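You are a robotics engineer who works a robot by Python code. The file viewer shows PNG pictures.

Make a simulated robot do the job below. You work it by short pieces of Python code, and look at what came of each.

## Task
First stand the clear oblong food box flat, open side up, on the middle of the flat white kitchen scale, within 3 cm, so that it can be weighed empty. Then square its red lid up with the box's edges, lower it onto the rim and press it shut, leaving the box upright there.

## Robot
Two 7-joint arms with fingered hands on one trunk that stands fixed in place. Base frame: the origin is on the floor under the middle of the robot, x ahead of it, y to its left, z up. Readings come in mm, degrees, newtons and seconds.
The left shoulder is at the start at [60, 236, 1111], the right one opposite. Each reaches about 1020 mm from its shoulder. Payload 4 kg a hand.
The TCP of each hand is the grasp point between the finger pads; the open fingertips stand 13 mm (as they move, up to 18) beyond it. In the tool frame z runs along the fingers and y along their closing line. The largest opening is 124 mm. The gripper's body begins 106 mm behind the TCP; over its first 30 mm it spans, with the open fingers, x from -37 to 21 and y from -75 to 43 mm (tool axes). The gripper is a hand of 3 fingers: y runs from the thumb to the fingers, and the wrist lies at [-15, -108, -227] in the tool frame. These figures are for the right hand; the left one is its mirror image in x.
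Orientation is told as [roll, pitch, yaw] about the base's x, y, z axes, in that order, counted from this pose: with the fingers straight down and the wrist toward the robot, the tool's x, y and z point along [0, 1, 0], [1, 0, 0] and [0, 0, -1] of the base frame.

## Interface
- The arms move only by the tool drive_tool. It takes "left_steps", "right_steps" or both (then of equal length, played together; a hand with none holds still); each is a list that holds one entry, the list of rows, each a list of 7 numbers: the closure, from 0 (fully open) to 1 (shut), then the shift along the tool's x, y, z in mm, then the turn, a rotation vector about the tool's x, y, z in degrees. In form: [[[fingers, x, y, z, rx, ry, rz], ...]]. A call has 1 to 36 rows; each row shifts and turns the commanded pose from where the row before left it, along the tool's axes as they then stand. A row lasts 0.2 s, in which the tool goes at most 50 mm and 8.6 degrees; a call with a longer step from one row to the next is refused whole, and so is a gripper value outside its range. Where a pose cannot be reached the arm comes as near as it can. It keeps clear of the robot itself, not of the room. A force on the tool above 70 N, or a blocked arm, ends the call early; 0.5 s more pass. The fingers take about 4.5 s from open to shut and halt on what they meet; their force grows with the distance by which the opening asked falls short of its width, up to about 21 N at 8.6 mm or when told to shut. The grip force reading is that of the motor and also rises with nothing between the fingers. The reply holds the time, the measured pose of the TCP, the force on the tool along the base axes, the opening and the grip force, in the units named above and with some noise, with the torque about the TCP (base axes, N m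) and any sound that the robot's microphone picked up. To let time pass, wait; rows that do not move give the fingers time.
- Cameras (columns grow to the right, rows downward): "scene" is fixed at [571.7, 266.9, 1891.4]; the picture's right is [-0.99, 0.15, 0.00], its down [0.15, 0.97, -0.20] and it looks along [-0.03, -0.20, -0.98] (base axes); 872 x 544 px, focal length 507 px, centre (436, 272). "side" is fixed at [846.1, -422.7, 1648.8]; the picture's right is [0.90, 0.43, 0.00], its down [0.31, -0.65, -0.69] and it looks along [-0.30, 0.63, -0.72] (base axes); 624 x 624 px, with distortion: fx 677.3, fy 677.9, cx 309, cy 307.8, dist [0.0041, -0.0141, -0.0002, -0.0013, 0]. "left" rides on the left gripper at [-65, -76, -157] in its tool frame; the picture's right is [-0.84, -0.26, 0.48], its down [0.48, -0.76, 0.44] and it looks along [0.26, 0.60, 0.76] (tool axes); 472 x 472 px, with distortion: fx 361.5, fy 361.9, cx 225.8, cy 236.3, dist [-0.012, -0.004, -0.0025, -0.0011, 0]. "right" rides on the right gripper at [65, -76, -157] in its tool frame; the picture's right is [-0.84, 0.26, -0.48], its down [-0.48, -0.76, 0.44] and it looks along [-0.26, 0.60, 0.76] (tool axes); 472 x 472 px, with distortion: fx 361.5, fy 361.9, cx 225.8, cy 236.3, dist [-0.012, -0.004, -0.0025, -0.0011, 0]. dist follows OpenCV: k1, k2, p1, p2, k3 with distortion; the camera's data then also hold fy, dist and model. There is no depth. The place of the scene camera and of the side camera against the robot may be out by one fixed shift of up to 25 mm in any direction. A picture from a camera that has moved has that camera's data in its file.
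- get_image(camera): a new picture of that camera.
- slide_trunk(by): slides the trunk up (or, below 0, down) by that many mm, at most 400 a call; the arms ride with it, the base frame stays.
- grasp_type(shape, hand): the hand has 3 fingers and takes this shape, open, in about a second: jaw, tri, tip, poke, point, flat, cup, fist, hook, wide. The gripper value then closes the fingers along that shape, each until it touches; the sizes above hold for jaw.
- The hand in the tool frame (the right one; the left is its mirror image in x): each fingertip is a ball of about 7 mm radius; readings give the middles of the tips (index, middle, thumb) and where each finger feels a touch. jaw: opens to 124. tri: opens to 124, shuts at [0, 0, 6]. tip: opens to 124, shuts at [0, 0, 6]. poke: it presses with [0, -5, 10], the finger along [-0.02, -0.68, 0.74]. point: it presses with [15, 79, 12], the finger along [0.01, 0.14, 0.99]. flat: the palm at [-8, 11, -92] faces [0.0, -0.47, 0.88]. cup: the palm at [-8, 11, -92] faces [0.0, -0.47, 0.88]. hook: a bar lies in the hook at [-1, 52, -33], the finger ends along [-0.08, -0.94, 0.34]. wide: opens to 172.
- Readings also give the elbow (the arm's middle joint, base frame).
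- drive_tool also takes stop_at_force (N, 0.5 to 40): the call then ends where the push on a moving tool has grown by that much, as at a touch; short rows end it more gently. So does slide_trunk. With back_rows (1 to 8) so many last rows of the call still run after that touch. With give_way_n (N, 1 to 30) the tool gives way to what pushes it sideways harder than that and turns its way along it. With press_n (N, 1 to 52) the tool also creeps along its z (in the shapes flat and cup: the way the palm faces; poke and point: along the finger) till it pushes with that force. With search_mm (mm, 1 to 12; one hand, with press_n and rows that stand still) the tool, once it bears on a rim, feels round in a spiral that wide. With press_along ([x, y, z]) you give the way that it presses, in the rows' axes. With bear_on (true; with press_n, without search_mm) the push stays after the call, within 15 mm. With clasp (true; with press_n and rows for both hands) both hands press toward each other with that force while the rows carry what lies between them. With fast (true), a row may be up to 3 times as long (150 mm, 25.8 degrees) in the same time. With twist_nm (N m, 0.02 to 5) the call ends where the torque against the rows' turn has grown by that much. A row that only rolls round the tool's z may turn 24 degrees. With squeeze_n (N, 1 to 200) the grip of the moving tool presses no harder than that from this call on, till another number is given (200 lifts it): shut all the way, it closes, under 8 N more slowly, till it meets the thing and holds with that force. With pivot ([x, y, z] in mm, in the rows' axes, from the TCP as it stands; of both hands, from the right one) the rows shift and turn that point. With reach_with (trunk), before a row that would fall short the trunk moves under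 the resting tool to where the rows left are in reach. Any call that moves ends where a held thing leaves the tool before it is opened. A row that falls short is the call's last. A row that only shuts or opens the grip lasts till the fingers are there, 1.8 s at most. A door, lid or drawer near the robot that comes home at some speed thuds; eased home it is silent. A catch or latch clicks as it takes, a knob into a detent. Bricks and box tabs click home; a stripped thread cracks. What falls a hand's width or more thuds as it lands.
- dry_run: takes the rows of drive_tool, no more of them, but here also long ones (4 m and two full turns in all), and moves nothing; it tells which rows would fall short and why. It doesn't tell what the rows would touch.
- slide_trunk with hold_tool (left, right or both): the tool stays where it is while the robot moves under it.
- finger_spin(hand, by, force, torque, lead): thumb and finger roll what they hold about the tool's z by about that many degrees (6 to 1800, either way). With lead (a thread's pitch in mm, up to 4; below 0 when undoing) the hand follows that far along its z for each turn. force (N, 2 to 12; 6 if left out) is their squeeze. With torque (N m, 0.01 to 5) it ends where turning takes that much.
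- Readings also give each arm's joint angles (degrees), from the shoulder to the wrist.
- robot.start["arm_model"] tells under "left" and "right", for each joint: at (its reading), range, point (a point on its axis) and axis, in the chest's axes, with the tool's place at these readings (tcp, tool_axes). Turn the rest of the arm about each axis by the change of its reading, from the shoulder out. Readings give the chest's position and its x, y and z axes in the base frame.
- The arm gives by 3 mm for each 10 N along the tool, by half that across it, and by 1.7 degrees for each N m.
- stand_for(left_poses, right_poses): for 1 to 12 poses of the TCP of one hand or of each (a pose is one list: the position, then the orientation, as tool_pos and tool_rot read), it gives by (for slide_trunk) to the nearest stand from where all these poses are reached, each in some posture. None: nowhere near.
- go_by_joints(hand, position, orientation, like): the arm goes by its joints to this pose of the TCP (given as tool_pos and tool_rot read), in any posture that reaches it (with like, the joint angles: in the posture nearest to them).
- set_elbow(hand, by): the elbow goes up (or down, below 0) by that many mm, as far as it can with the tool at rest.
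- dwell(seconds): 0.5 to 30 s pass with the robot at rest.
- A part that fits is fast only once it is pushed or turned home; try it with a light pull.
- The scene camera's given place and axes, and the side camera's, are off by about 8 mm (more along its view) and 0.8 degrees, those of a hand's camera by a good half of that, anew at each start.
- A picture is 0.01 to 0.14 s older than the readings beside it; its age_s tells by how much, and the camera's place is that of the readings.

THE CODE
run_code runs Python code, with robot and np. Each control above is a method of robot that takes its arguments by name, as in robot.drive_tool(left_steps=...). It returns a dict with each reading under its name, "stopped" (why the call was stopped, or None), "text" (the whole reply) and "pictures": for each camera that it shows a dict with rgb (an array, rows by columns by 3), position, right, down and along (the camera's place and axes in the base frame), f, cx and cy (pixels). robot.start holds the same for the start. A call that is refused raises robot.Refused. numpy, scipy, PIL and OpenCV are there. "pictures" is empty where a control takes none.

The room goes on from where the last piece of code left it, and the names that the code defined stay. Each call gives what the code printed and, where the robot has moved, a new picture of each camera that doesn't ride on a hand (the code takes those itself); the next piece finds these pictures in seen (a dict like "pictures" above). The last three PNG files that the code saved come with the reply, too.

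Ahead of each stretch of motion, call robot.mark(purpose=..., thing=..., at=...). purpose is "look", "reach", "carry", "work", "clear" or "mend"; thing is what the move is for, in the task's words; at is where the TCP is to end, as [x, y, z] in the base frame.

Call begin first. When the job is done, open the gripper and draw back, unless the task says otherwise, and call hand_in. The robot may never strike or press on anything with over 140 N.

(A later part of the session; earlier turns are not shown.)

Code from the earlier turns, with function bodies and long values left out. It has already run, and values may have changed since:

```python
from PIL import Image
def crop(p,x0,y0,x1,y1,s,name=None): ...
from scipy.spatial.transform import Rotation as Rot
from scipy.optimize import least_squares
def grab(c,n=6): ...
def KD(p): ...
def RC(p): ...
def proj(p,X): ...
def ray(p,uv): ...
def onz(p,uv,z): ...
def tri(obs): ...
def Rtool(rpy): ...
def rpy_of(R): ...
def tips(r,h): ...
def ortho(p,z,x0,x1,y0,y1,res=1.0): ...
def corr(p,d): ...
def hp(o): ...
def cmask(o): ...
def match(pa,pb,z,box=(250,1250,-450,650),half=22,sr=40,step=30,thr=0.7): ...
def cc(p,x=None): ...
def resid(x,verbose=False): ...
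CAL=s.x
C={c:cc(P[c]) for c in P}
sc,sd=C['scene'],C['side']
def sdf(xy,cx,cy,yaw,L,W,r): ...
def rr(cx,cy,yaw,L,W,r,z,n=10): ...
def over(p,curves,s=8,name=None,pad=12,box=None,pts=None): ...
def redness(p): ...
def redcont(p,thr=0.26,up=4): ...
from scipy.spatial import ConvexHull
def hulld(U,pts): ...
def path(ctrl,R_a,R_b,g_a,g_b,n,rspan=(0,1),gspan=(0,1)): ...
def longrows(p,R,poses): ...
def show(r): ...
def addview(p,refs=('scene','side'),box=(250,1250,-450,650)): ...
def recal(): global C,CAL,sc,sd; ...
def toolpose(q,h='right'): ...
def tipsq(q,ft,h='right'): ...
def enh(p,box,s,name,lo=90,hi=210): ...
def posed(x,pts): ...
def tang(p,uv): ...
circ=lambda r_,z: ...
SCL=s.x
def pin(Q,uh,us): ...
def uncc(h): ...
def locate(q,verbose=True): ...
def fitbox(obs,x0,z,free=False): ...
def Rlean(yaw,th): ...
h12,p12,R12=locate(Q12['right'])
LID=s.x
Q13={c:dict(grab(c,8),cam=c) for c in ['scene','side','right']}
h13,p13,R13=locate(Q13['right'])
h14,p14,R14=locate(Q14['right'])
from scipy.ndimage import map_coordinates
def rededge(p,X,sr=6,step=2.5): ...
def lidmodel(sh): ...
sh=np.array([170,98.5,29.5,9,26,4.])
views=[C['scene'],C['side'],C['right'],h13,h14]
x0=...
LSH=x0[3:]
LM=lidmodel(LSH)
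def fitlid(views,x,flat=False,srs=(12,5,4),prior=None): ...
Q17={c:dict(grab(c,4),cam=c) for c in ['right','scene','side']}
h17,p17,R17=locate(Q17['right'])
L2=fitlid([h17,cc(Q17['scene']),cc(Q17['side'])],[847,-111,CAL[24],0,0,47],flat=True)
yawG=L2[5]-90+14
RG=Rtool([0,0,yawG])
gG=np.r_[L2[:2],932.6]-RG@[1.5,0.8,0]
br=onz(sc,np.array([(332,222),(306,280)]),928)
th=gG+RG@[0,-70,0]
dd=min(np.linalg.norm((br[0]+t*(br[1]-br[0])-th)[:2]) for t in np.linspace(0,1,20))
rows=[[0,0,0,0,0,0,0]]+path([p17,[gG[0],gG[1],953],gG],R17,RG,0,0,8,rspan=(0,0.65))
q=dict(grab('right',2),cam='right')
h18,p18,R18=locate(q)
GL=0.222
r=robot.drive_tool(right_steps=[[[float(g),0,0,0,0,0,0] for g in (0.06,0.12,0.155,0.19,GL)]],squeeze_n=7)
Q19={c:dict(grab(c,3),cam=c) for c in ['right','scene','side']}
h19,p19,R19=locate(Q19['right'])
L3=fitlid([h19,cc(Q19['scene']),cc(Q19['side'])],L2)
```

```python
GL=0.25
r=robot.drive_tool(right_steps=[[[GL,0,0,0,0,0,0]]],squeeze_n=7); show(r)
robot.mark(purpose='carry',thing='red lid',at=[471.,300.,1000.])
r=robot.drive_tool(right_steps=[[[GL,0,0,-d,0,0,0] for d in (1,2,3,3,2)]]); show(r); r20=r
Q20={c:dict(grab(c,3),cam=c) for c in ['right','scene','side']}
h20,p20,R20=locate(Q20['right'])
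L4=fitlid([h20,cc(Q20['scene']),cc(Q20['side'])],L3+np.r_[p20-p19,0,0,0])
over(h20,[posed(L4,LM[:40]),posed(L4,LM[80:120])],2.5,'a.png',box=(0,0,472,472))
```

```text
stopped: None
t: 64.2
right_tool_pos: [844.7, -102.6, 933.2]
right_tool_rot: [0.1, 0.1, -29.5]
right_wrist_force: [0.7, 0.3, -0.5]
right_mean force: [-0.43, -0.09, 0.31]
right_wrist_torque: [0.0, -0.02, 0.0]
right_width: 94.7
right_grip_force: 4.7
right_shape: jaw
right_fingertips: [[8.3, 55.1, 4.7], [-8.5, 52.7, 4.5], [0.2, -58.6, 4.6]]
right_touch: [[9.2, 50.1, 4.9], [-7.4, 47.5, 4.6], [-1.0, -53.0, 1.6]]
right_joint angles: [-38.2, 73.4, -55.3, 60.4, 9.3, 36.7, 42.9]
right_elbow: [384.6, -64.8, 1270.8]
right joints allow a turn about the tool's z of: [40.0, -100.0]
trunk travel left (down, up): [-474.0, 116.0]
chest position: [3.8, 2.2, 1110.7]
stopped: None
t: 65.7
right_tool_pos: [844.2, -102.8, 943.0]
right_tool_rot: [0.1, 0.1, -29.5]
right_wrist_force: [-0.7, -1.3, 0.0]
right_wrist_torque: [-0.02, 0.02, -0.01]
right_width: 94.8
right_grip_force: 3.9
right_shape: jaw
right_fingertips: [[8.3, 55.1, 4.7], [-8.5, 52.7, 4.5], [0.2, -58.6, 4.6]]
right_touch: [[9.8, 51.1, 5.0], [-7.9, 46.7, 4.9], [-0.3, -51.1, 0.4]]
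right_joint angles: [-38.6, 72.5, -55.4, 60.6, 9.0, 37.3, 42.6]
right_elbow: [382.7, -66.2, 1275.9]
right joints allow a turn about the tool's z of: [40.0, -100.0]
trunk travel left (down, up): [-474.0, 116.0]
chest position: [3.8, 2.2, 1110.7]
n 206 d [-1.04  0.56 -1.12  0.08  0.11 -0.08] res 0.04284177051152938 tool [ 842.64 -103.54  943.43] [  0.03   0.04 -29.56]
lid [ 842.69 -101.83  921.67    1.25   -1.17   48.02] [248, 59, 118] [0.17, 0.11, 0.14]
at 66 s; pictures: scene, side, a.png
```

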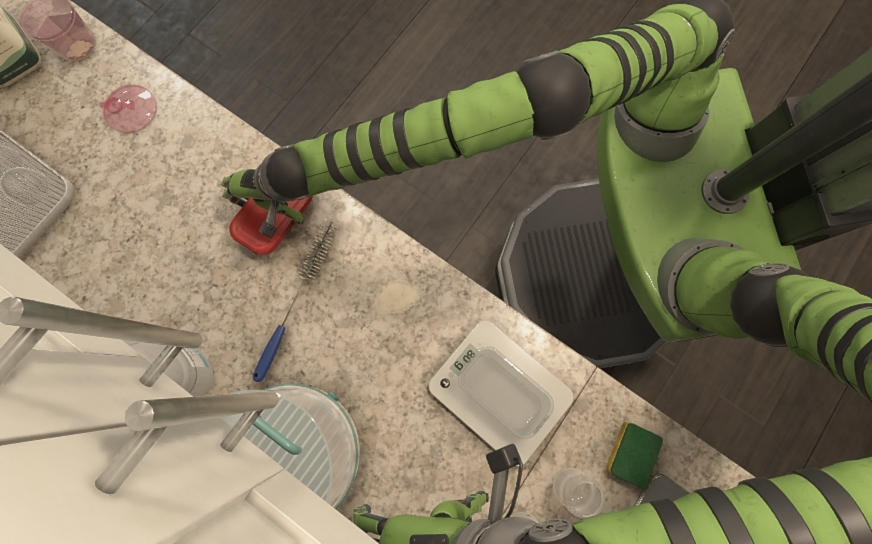

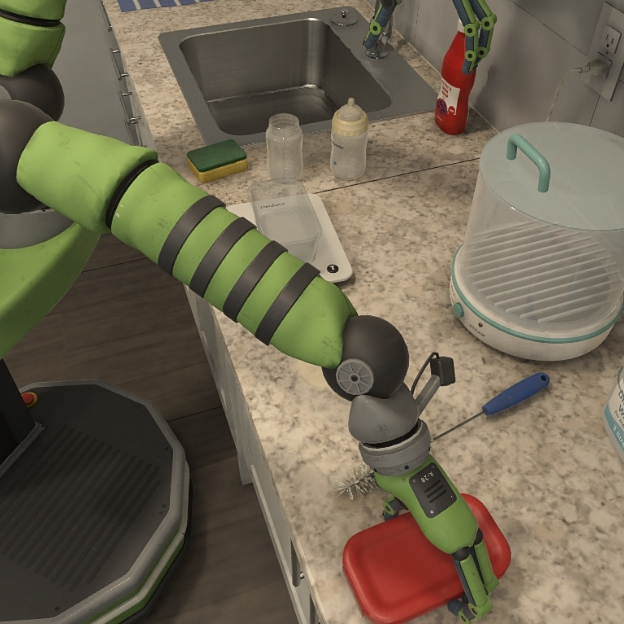

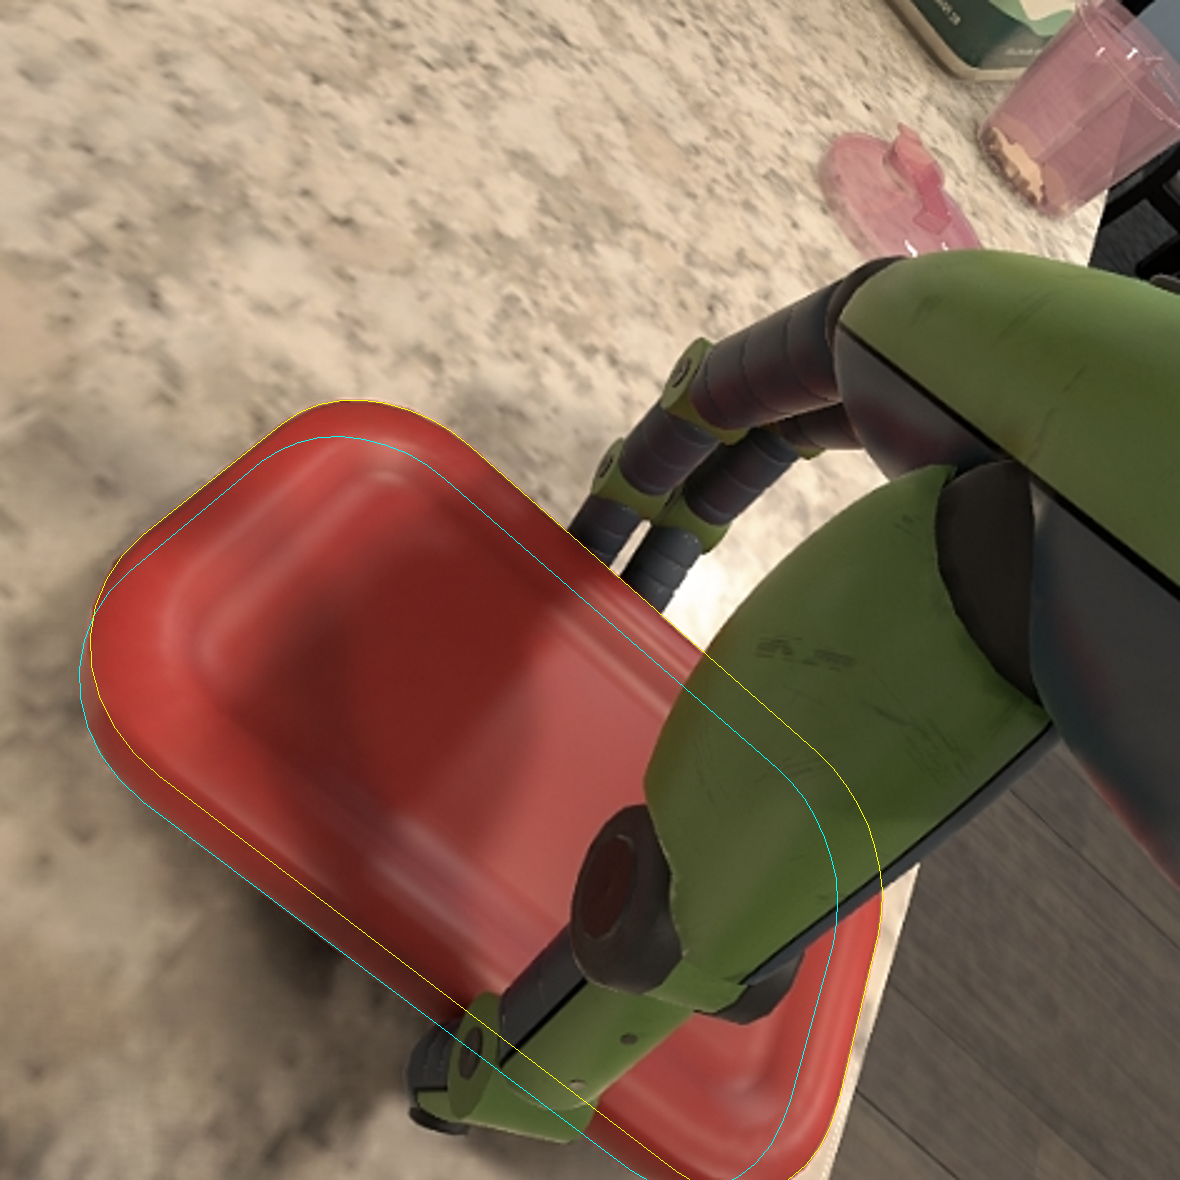

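```python
r=robot.dwell(seconds=2); print(r['right_width'],r['right_grip_force'],r['right_fingertips'],r.get('right_touch'),r['right_mean force'])
q=grab('right',2)
ims=[np.array(crop(x,140,292,320,472,3)) for x in (Q19['right'],Q20['right'],q)]
Image.fromarray(np.clip(np.hstack(ims)*1.6,0,255).astype(np.uint8)).save('a.png')
crop(np.clip(128+(q['rgb']-Q20['right']['rgb'])*4,0,255),0,0,472,472,2,'b.png')
ps=np.array([(440,216),(505,243),(600,322),(720,422),(830,518),(885,572),(903,640),(880,710),(830,775),(770,845),(700,867),(630,845),(500,732),(380,627),(270,528),(233,450),(262,380),(320,308),(375,243)])/7+[425,315]
ph=np.array([(300,167),(380,192),(500,255),(650,337),(820,430),(200,198),(150,262),(105,328),(14,520),(35,595),(790,921),(850,902),(885,858)])/3.5+[20,172]
pd=np.array([(231,290),(275,230),(350,214),(600,213),(640,295),(690,412),(735,520),(750,570),(722,620),(600,660),(450,683),(370,662),(262,395)])/7+[215,150]
obs=[(h12,ph,0.8),(sc,ps,0.4),(sd,pd,0.5)]
BS=fitbox(obs,[471,300,-50],988,True)
over(cc(Q13['scene']),[rr(*BS),rr(*SCL)],7,'c.png',box=(425,315,580,470))
```

```text
94.8 3.8 [[8.3, 55.1, 4.7], [-8.5, 52.7, 4.5], [0.2, -58.6, 4.6]] [[9.0, 51.1, 5.0], [-8.6, 47.5, 5.2], [-1.2, -51.9, 0.0]] [0.05, 0.03, -0.26]
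box [471.02 299.7  -49.93 161.11  89.55  25.27 988.31] 0.6663564325466186
at 68 s; pictures: scene, side, a.png, b.png, c.png
```

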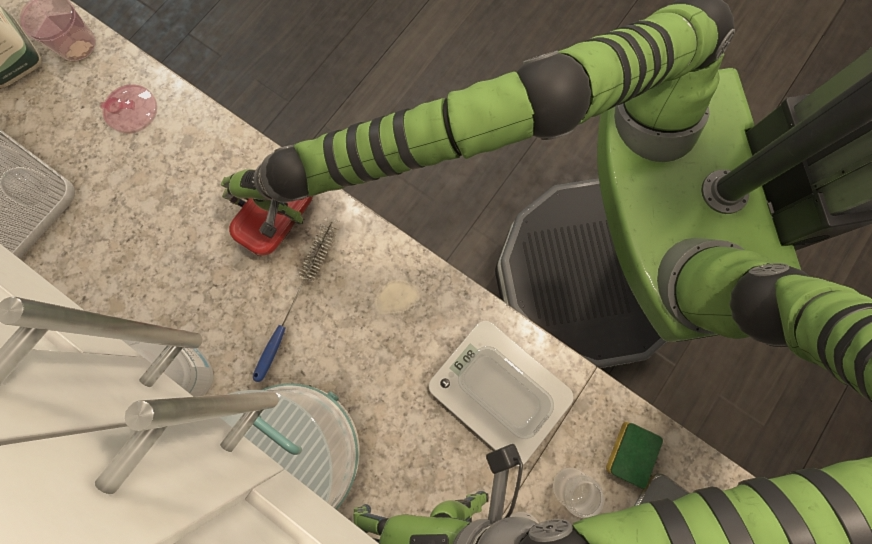

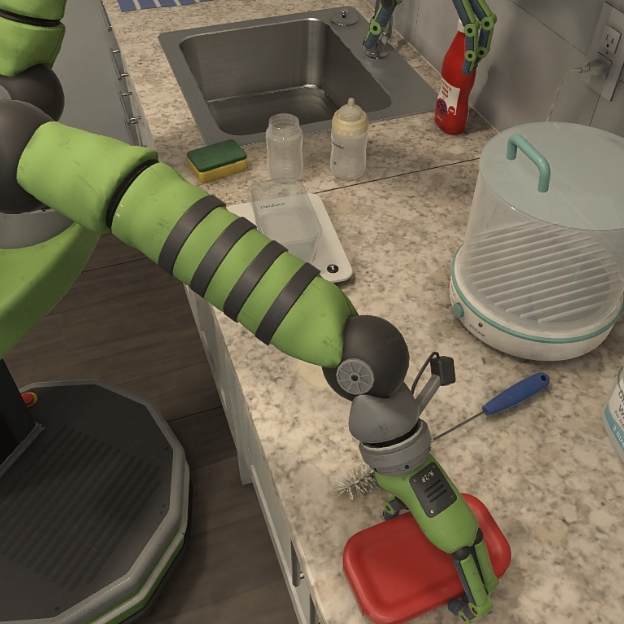

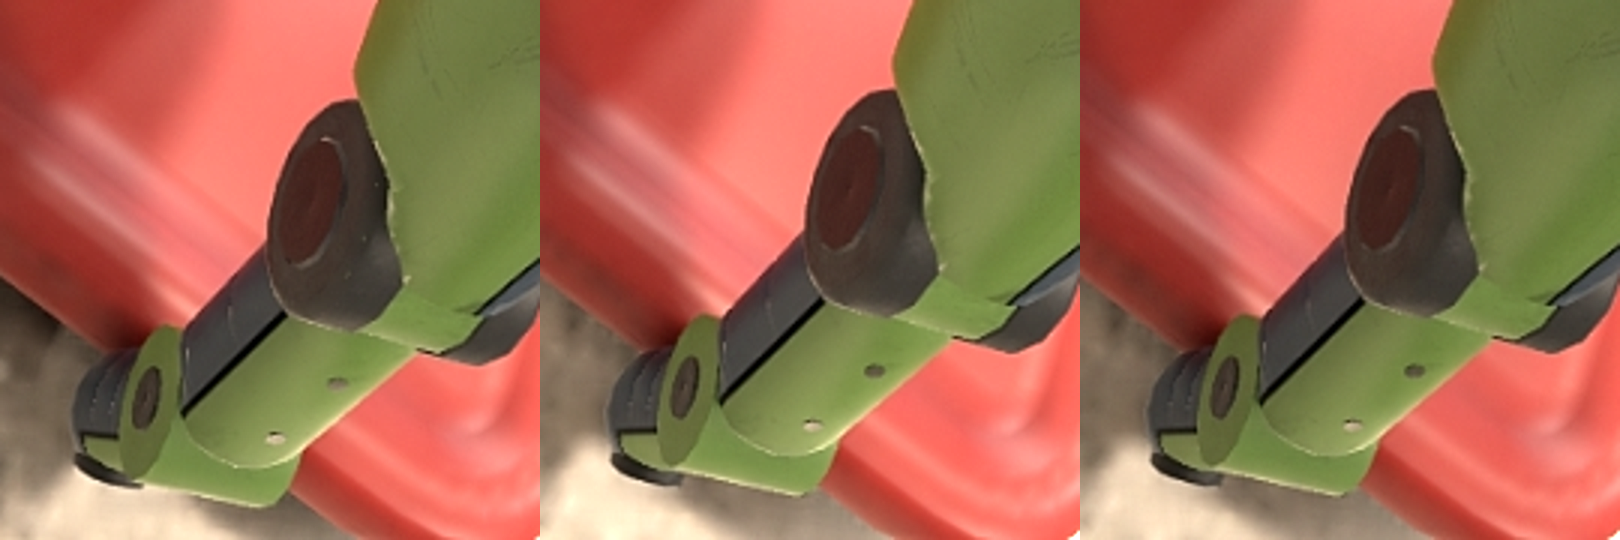

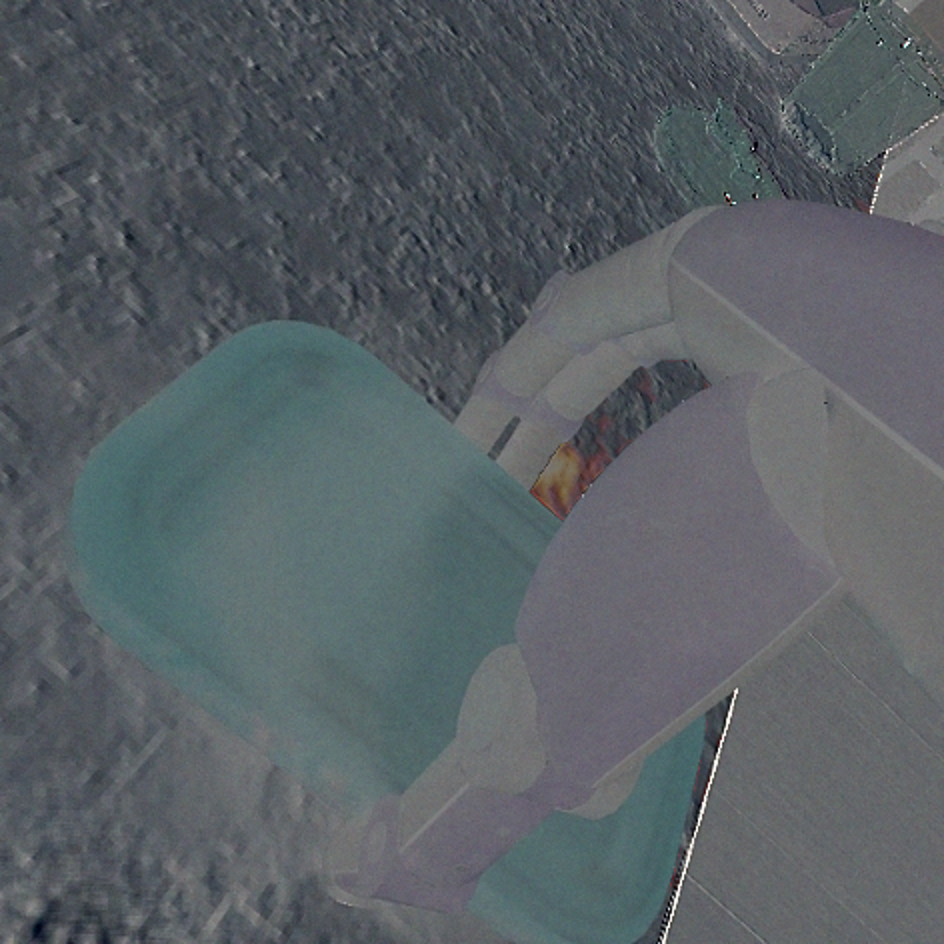

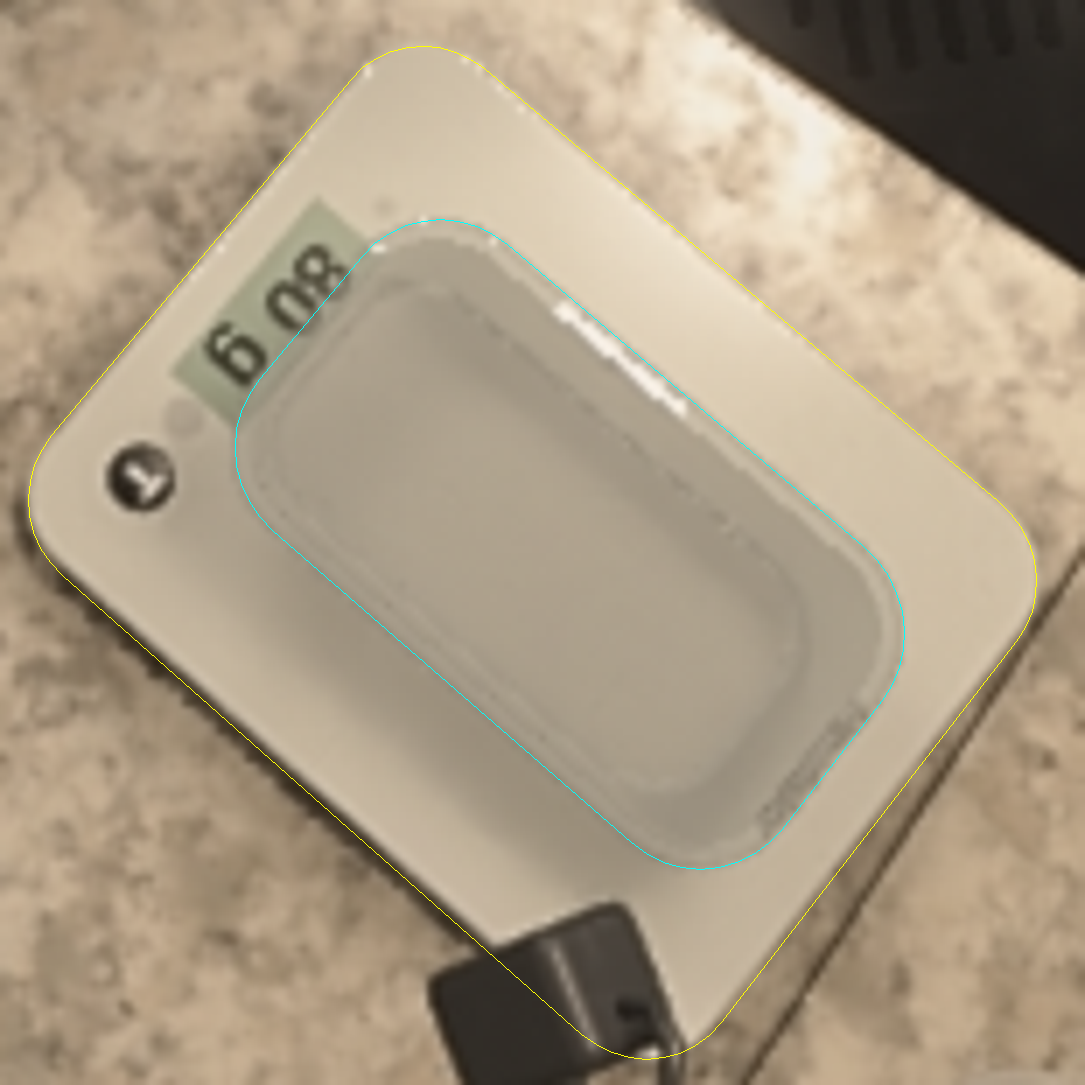

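```python
def RofX(x): return Rot.from_euler('xyz',x[3:6],degrees=True).as_matrix()
def tool_for(xl,p,R,xt):
    D=RofX(xt)@RofX(xl).T
    return np.array(xt[:3])+D@(p-xl[:3]),D@R
XT=np.array([BS[0],BS[1],BS[6]+12,0,0,BS[2]+180])
pH,RH=tool_for(L4,p20,R20,XT); print(pH,rpy_of(RH))
ctrl=[p20,p20+[0,0,62],[700,70,1025],[pH[0]+25,pH[1]-28,pH[2]+22],pH]
rows=path(ctrl,R20,RH,GL,GL,28,rspan=(0.1,0.92))
p,R=p20.copy(),R20.copy(); LMt=(posed(L4,np.vstack([LM[:40],rr(0,0,0,170,50,1,0)]))-p20)@R20
for i,w in enumerate(rows):
    p=p+R@w[1:4]; R=R@Rot.from_rotvec(w[4:],degrees=True).as_matrix(); X=p+LMt@R.T
    db=min(np.linalg.norm(X[:,:2]-(br[0]+t*(br[1]-br[0]))[:2],axis=1).min() for t in np.linspace(0,1,10))
    if db<30: assert X[:,2].min()>957,(i,X[:,2].min())
    if sdf(X[:,:2],*BS[:6]).min()<20: assert X[:,2].min()>BS[6]+10,(i,X[:,2].min())
d=robot.dry_run(right_steps=[rows])['text']; print(d); assert 'every row is in reach' in d
robot.mark(purpose='carry',thing='red lid',at=(pH-[0,0,25]).tolist())
r=robot.drive_tool(right_steps=[rows]); show(r); r21=r
Q21={c:dict(grab(c,6),cam=c) for c in ['scene','side','right']}
h21,p21,R21=locate(Q21['right'])
def carried(xl,p,R,p2,R2):
    D=R2@R.T; return np.r_[p2+D@(xl[:3]-p),Rot.from_matrix(D@RofX(xl)).as_euler('xyz',degrees=True)]
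Lp=carried(L4,p20,R20,p21,R21); print('pred',Lp)
L5=fitlid([h21,cc(Q21['scene']),cc(Q21['side'])],Lp,srs=(5,4,4)); print(XT)
cv=[posed(L5,LM[:40]),posed(L5,LM[80:120]),rr(*BS)]
over(h21,cv,2.5,'a.png',box=(0,0,472,472))
over(cc(Q21['side']),cv,7,'b.png',box=(215,140,360,300))
over(cc(Q21['scene']),cv,7,'c.png',box=(425,315,580,470))
```

```text
[ 472.06  299.45 1022.1 ] [-1.37 -0.93 52.48]
rows 28 max step 31.3 5.4
every row is in reach
right fingertips at the last pose, as now bent (base frame): [[500.0, 348.0, 1018.0], [512.0, 336.0, 1018.0], [438.0, 253.0, 1017.0]]
stopped: None
t: 73.9
right_tool_pos: [472.9, 298.3, 1021.2]
right_tool_rot: [-1.2, -0.9, 52.6]
right_wrist_force: [0.2, -0.2, -0.7]
right_wrist_torque: [0.01, 0.02, 0.01]
right_width: 95.2
right_grip_force: 5.0
right_shape: jaw
right_fingertips: [[8.3, 55.1, 4.7], [-9.5, 52.4, 3.9], [0.2, -56.7, 3.4]]
right_touch: [[9.0, 51.3, 5.2], [-7.6, 46.5, 3.4], [-1.0, -50.7, 1.1]]
right_joint angles: [-63.3, 47.7, -15.3, 94.8, -4.3, 16.2, 1.6]
right_elbow: [213.8, -54.6, 1433.3]
right joints allow a turn about the tool's z of: [140.0, -130.0]
trunk travel left (down, up): [-474.0, 116.0]
chest position: [0.6, 1.5, 1110.2]
n 191 d [-0.85  0.35 -0.43  0.02  0.16  0.03] res 0.07658828505374515 tool [ 472.65  297.43 1021.25] [-1.33 -1.   52.66]
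pred [471.62 297.71 999.46  -0.06  -0.05 130.24]
lid [472.02 297.21 999.75  -0.1    1.74 130.53] [253, 84, 59] [0.16, 0.18, 0.11]
[ 471.02  299.7  1000.31    0.      0.    130.07]
at 74 s; pictures: scene, side, a.png, b.png, c.png
```

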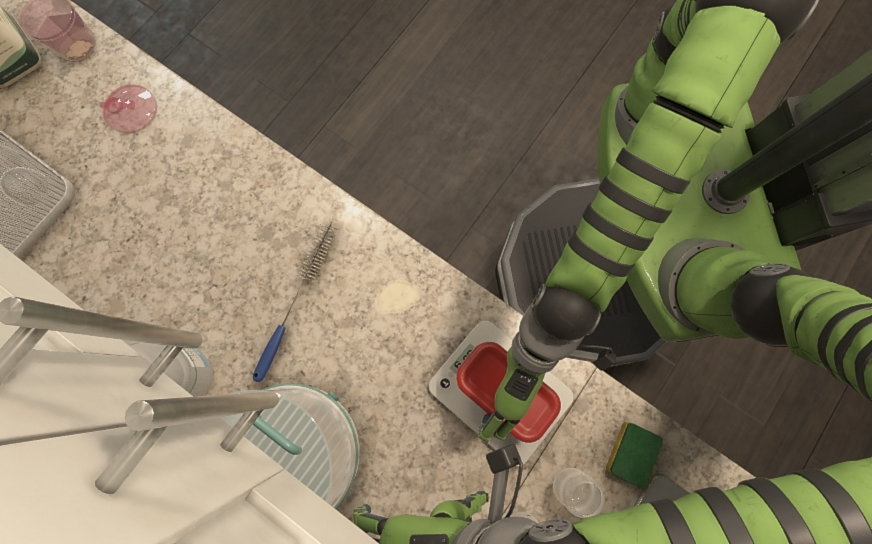

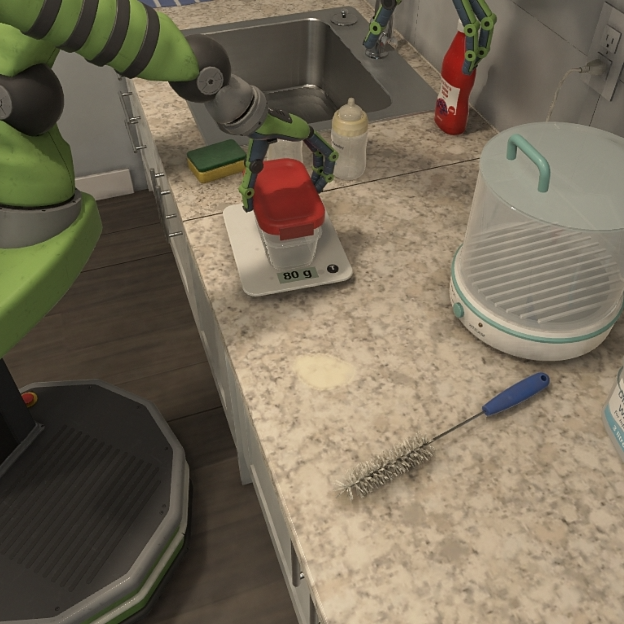

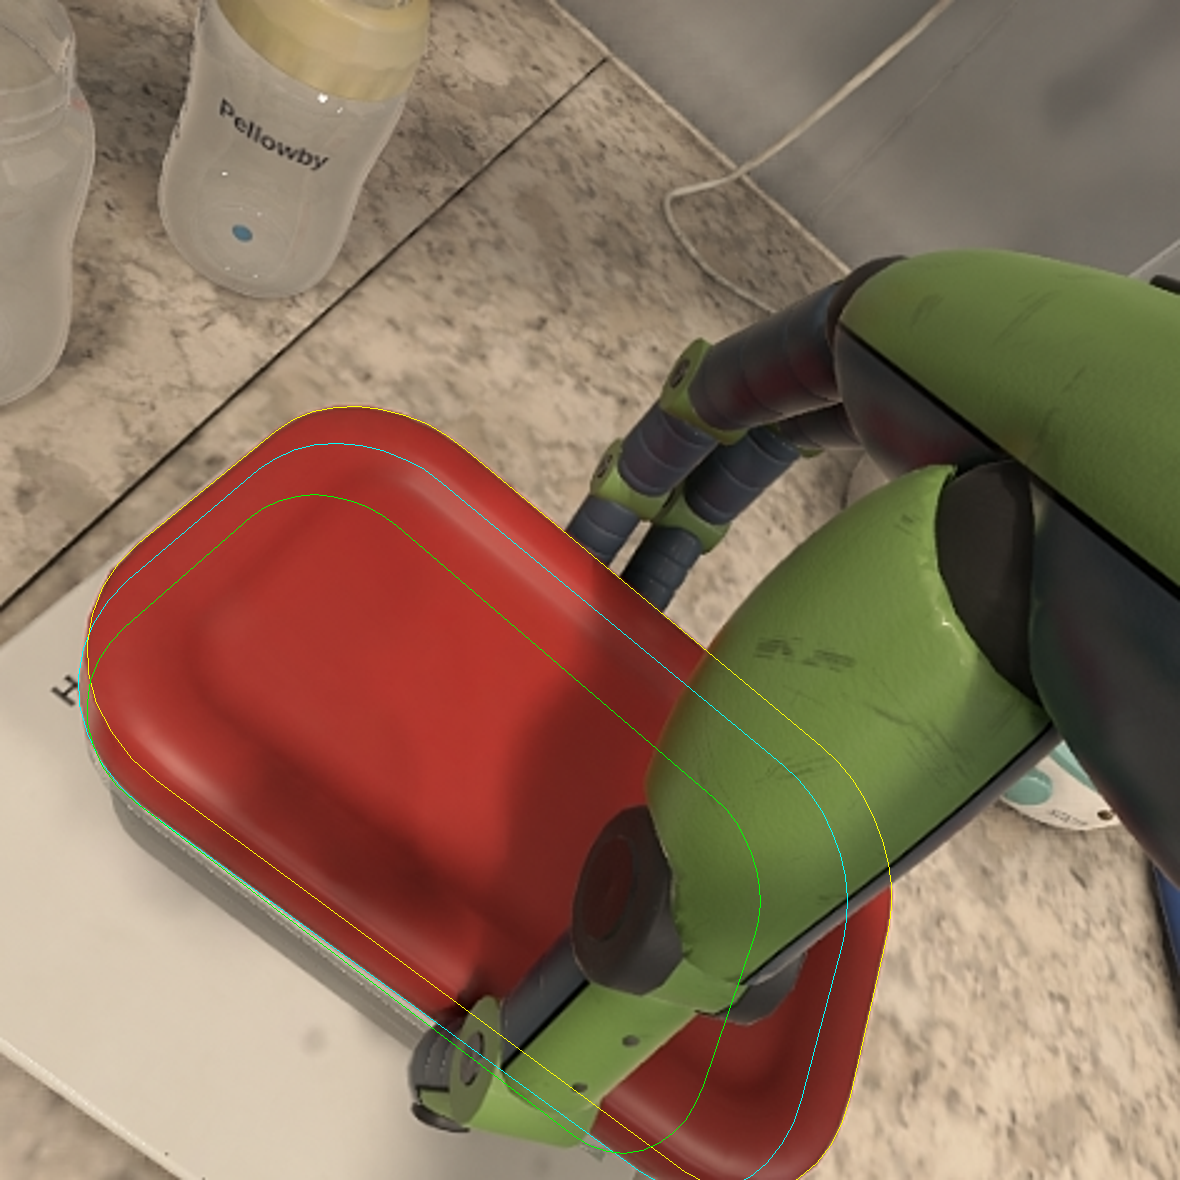

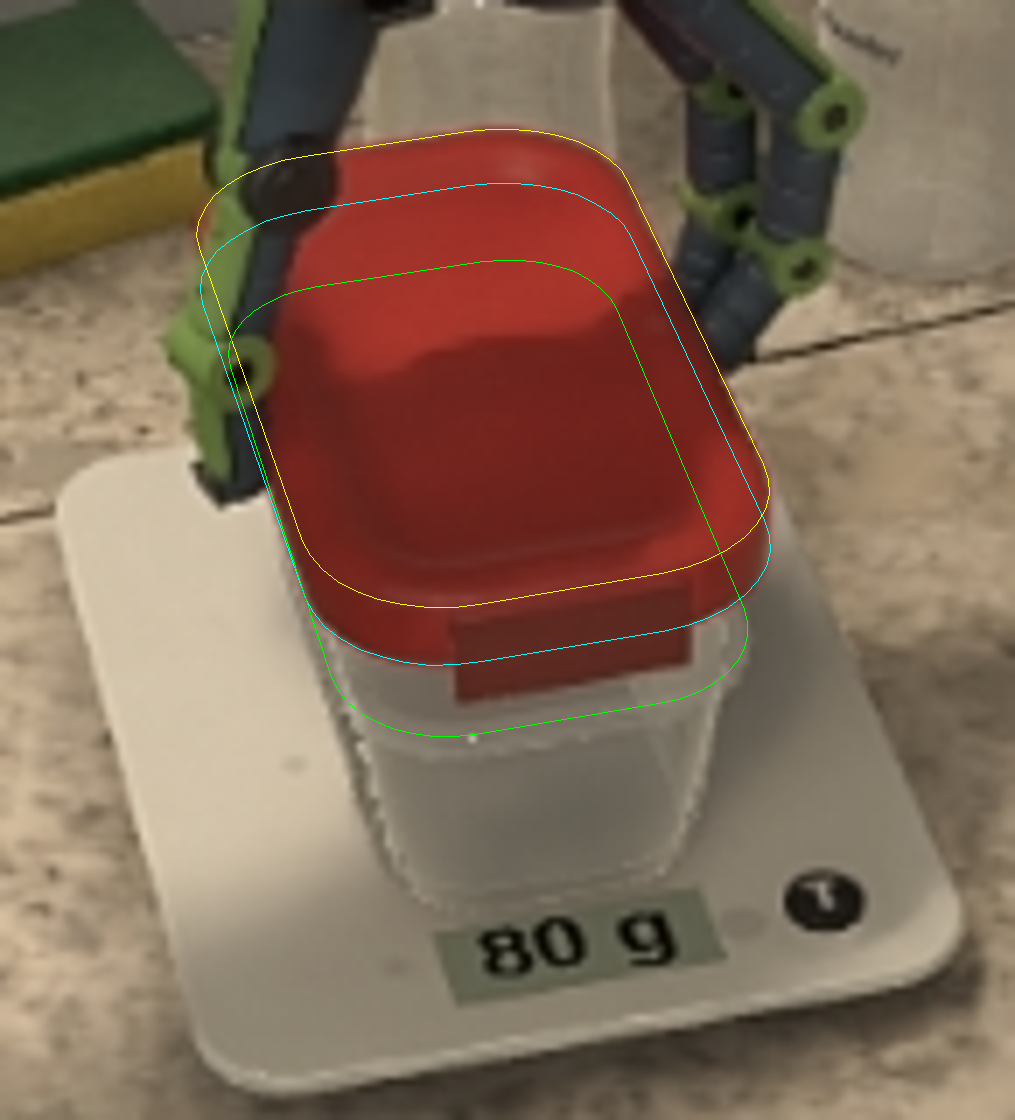

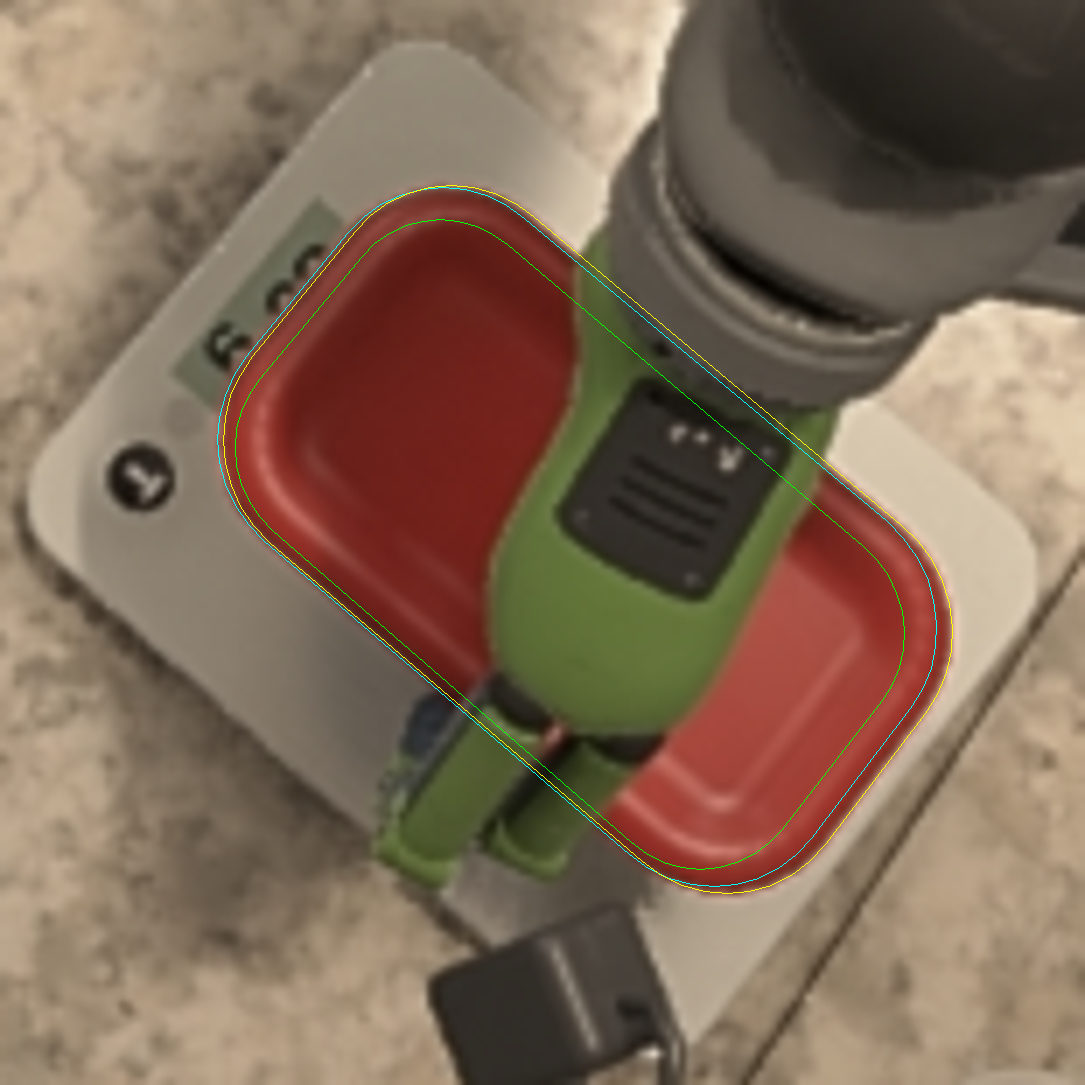

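```python
def look(xl,p,R,n=5):
    Q={c:dict(grab(c,n),cam=c) for c in ['scene','side','right']}
    h,p2,R2=locate(Q['right'])
    x=fitlid([h,cc(Q['scene']),cc(Q['side'])],carried(xl,p,R,p2,R2) if p is not None else xl,srs=(6,4,4))
    c_=posed(x,np.array([[0,0,11.]]))[0]; Rz=Rot.from_euler('z',XT[5],degrees=True).as_matrix()
    print('skirt bottom centre vs rim (long, across, up)',Rz.T@(c_-np.r_[BS[:2],BS[6]]),'angles',x[3:]-XT[3:])
    cv=[posed(x,LM[:40]),rr(*BS)]
    over(h,cv,2.5,'a.png',box=(0,0,472,472)); crop(Q['side'],215,150,360,300,7,'b.png'); over(cc(Q['scene']),cv,7,'c.png',box=(425,315,580,470))
    return Q,h,p2,R2,x
XT[2]=BS[6]+1.5
pT,RT=tool_for(L5,p21,R21,XT)
robot.mark(purpose='carry',thing='red lid',at=pT.tolist())
r=robot.drive_tool(right_steps=[path([p21,pT],R21,RT,GL,GL,4)]); show(r)
Q22,h22,p22,R22,L6=look(L5,p21,R21)
```

```text
rows 4 max step 3.5 0.6
stopped: None
t: 75.1
right_tool_pos: [472.5, 301.4, 1012.3]
right_tool_rot: [0.1, -1.1, 52.2]
right_wrist_force: [0.5, 0.3, -1.4]
right_wrist_torque: [0.03, 0.0, -0.03]
right_width: 95.1
right_grip_force: 4.4
right_shape: jaw
right_fingertips: [[7.9, 55.9, 5.3], [-9.2, 53.2, 5.2], [0.2, -57.2, 5.5]]
right_touch: [[10.4, 51.0, 5.0], [-8.2, 47.6, 5.2], [-0.9, -50.7, 0.9]]
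right_joint angles: [-62.2, 48.2, -14.2, 95.2, -3.6, 15.1, 1.8]
right_elbow: [217.4, -55.1, 1431.1]
right joints allow a turn about the tool's z of: [140.0, -130.0]
trunk travel left (down, up): [-474.0, 116.0]
chest position: [0.6, 1.5, 1110.2]
n 172 d [-0.41 -0.12 -0.47  0.01  0.11 -0.05] res 0.099147010944165 tool [ 470.97  299.47 1012.78] [ 0.12 -1.11 52.12]
lid [469.75 300.17 991.01   0.01  -0.51 130.1 ] [252, 80, 60] [0.08, 0.2, 0.12]
skirt bottom centre vs rim (long, across, up) [ 1.08  0.66 13.7 ] angles [ 0.01 -0.51  0.03]
at 75 s; pictures: scene, side, a.png, b.png, c.png
```

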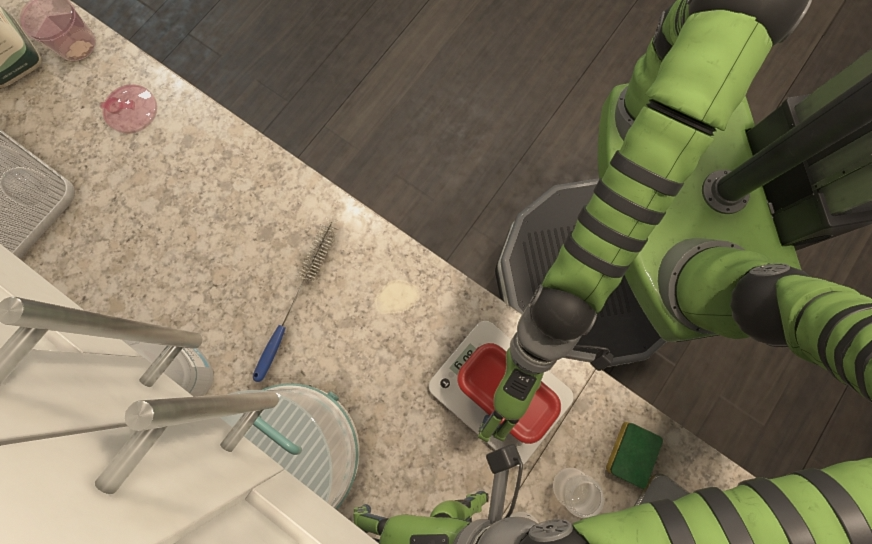

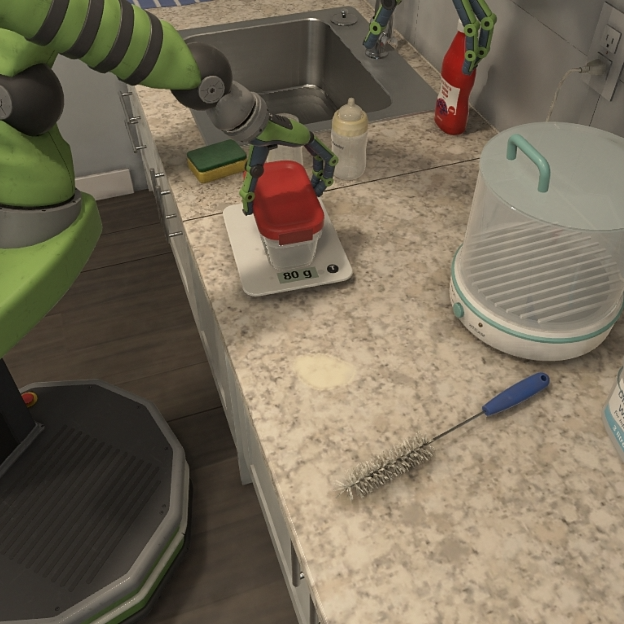

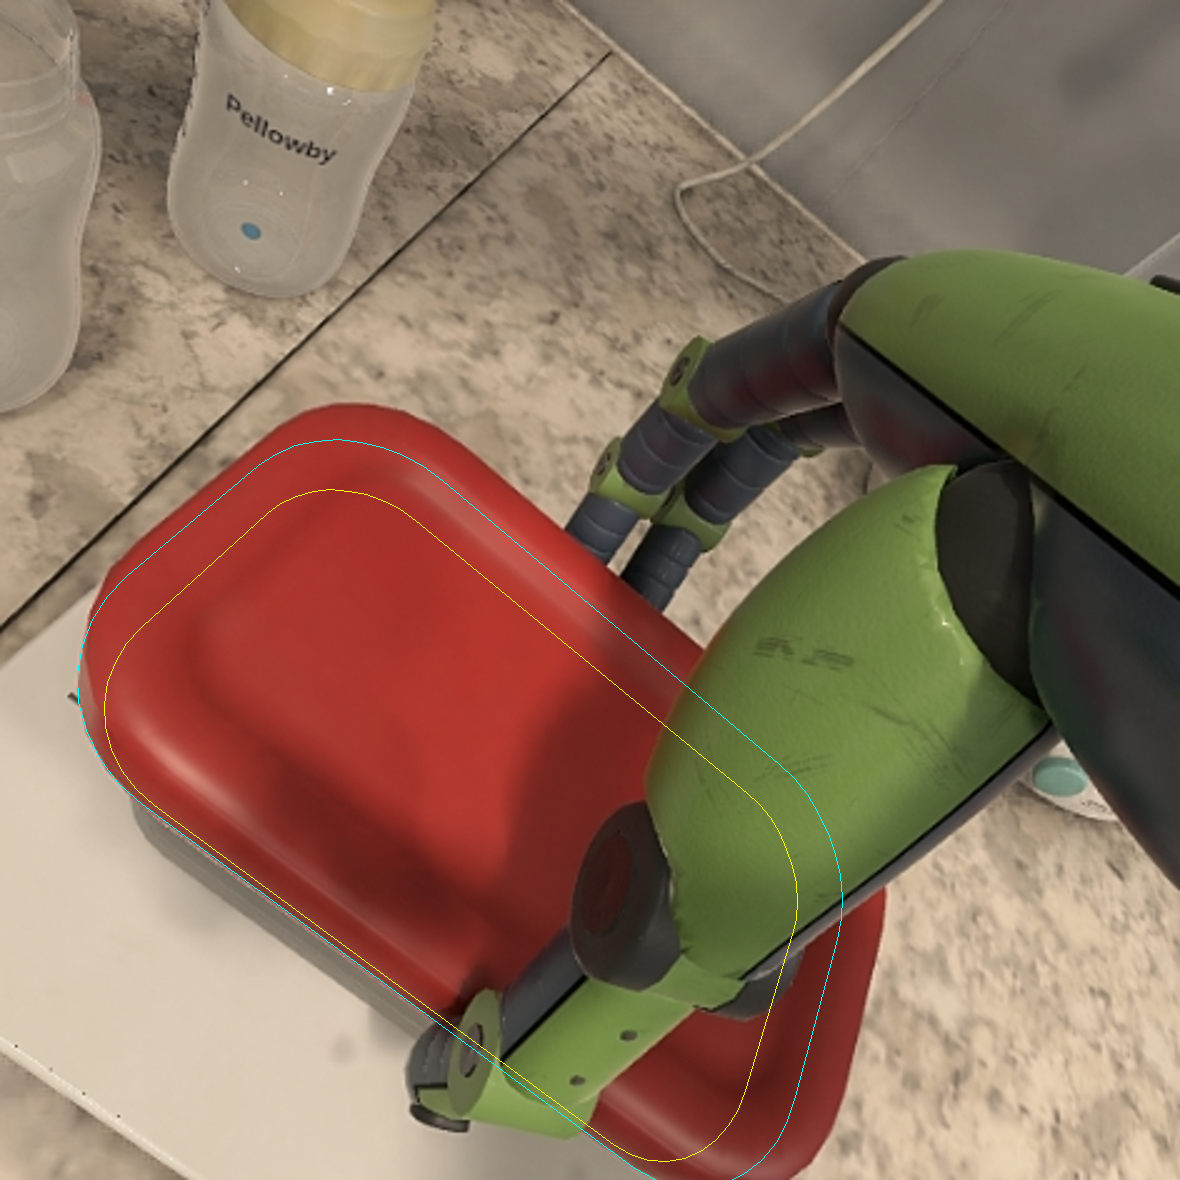

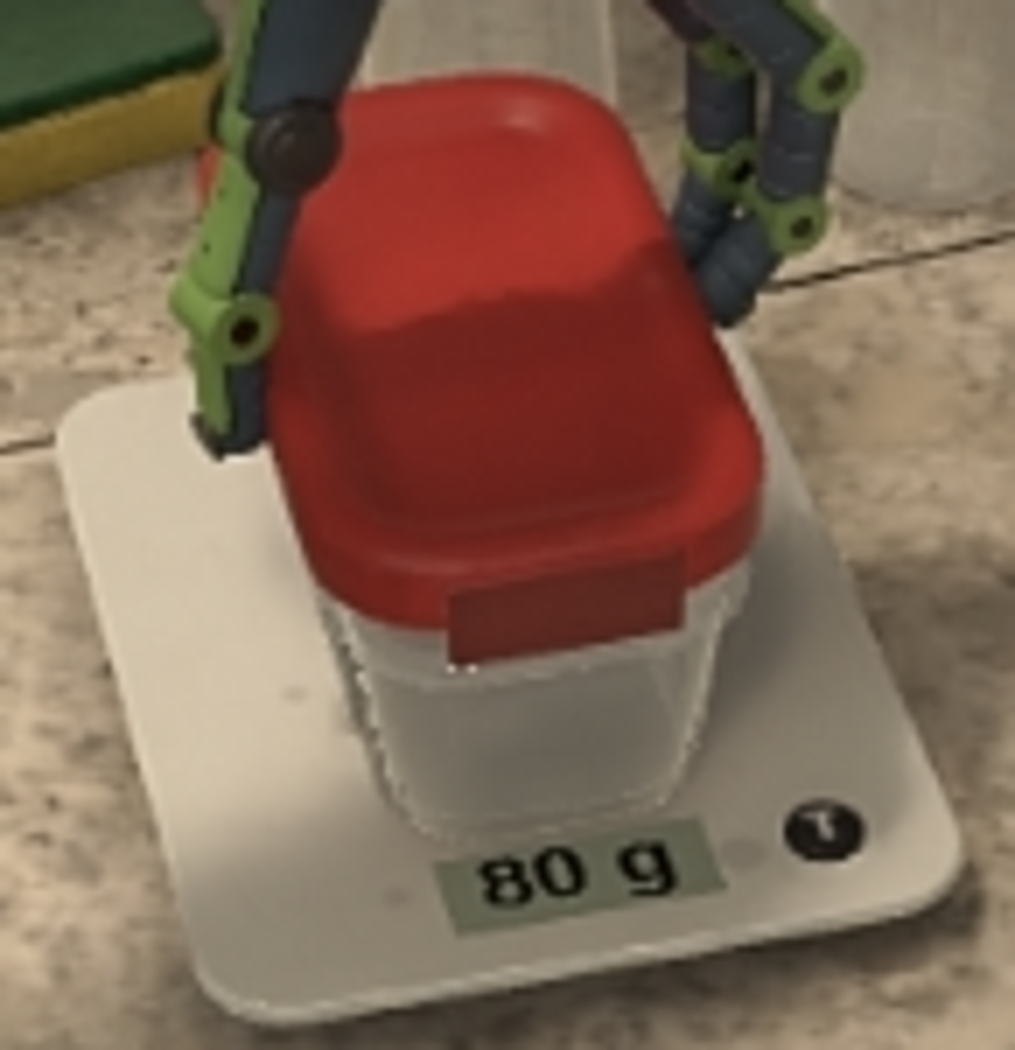

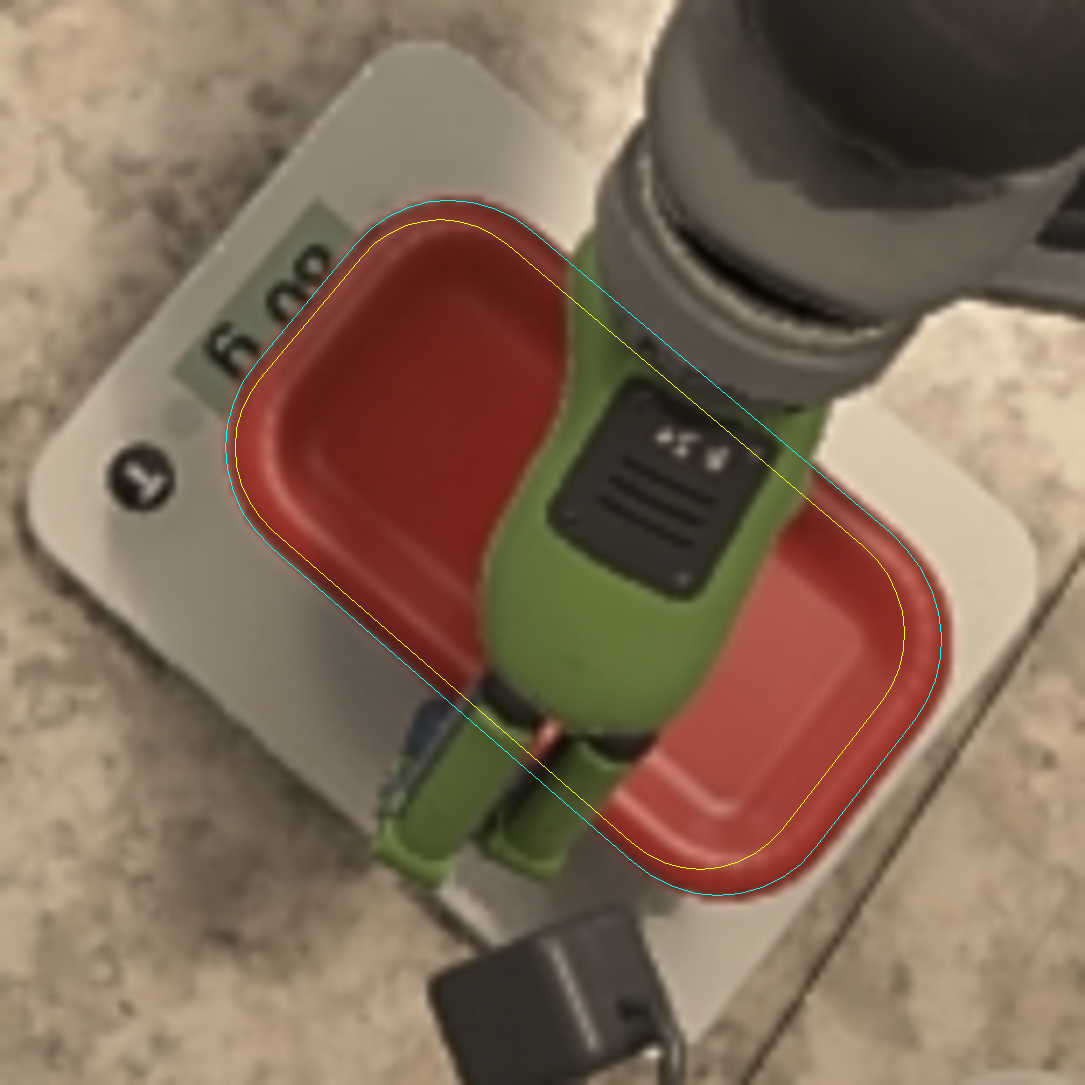

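```python
XT[2]=L6[2]-9
Lq=L6.copy(); Lq[4]*=0.5
pT,RT=tool_for(Lq,p22,R22,XT)
rows=path([p22,pT],R22,RT,GL,GL,3)+[[GL]+(RT.T@[0,0,-1.2]).tolist()+[0,0,0]]*14
robot.mark(purpose='carry',thing='red lid',at=(pT-[0,0,12]).tolist())
r=robot.drive_tool(right_steps=[rows],stop_at_force=1.8); show(r)
Q23,h23,p23,R23,L7=look(L6,p22,R22)
```

```text
rows 3 max step 4.4 0.1
stopped: stopped in row 10 (right hand): the force on the tool changed by as much as was asked; the commanded pose now lies on the row's line, as far along as the tool got
t: 77.5
right_tool_pos: [473.8, 302.7, 999.9]
right_tool_rot: [0.2, -1.1, 52.2]
right_wrist_force: [-0.1, 0.1, 1.4]
right_wrist_torque: [-0.01, -0.01, 0.0]
right_width: 94.7
right_grip_force: 4.5
right_shape: jaw
right_fingertips: [[7.8, 54.9, 5.2], [-9.2, 53.2, 5.2], [0.2, -57.2, 5.5]]
right_touch: [[9.4, 51.4, 4.9], [-7.8, 46.8, 3.8], [-0.5, -51.4, 0.4]]
right_joint angles: [-61.7, 49.4, -14.0, 95.5, -3.6, 13.6, 1.7]
right_elbow: [221.2, -48.9, 1424.4]
right joints allow a turn about the tool's z of: [140.0, -130.0]
trunk travel left (down, up): [-474.0, 116.0]
chest position: [0.6, 1.5, 1110.2]
stopped in row 10 (right hand): the force on the tool changed by as much as was asked; the commanded pose now lies on the row's line, as far along as the tool got
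n 169 d [-0.5  -0.07 -1.02 -0.01  0.04  0.03] res 0.08428968743874067 tool [472.33 300.28 999.66] [ 0.2  -1.06 52.12]
lid [471.17 300.53 978.38   0.22   0.01 130.22] [254, 80, 61] [0.13, 0.17, 0.14]
skirt bottom centre vs rim (long, across, up) [ 0.54 -0.7   1.07] angles [0.22 0.01 0.15]
at 78 s; pictures: scene, side, a.png, b.png, c.png
```

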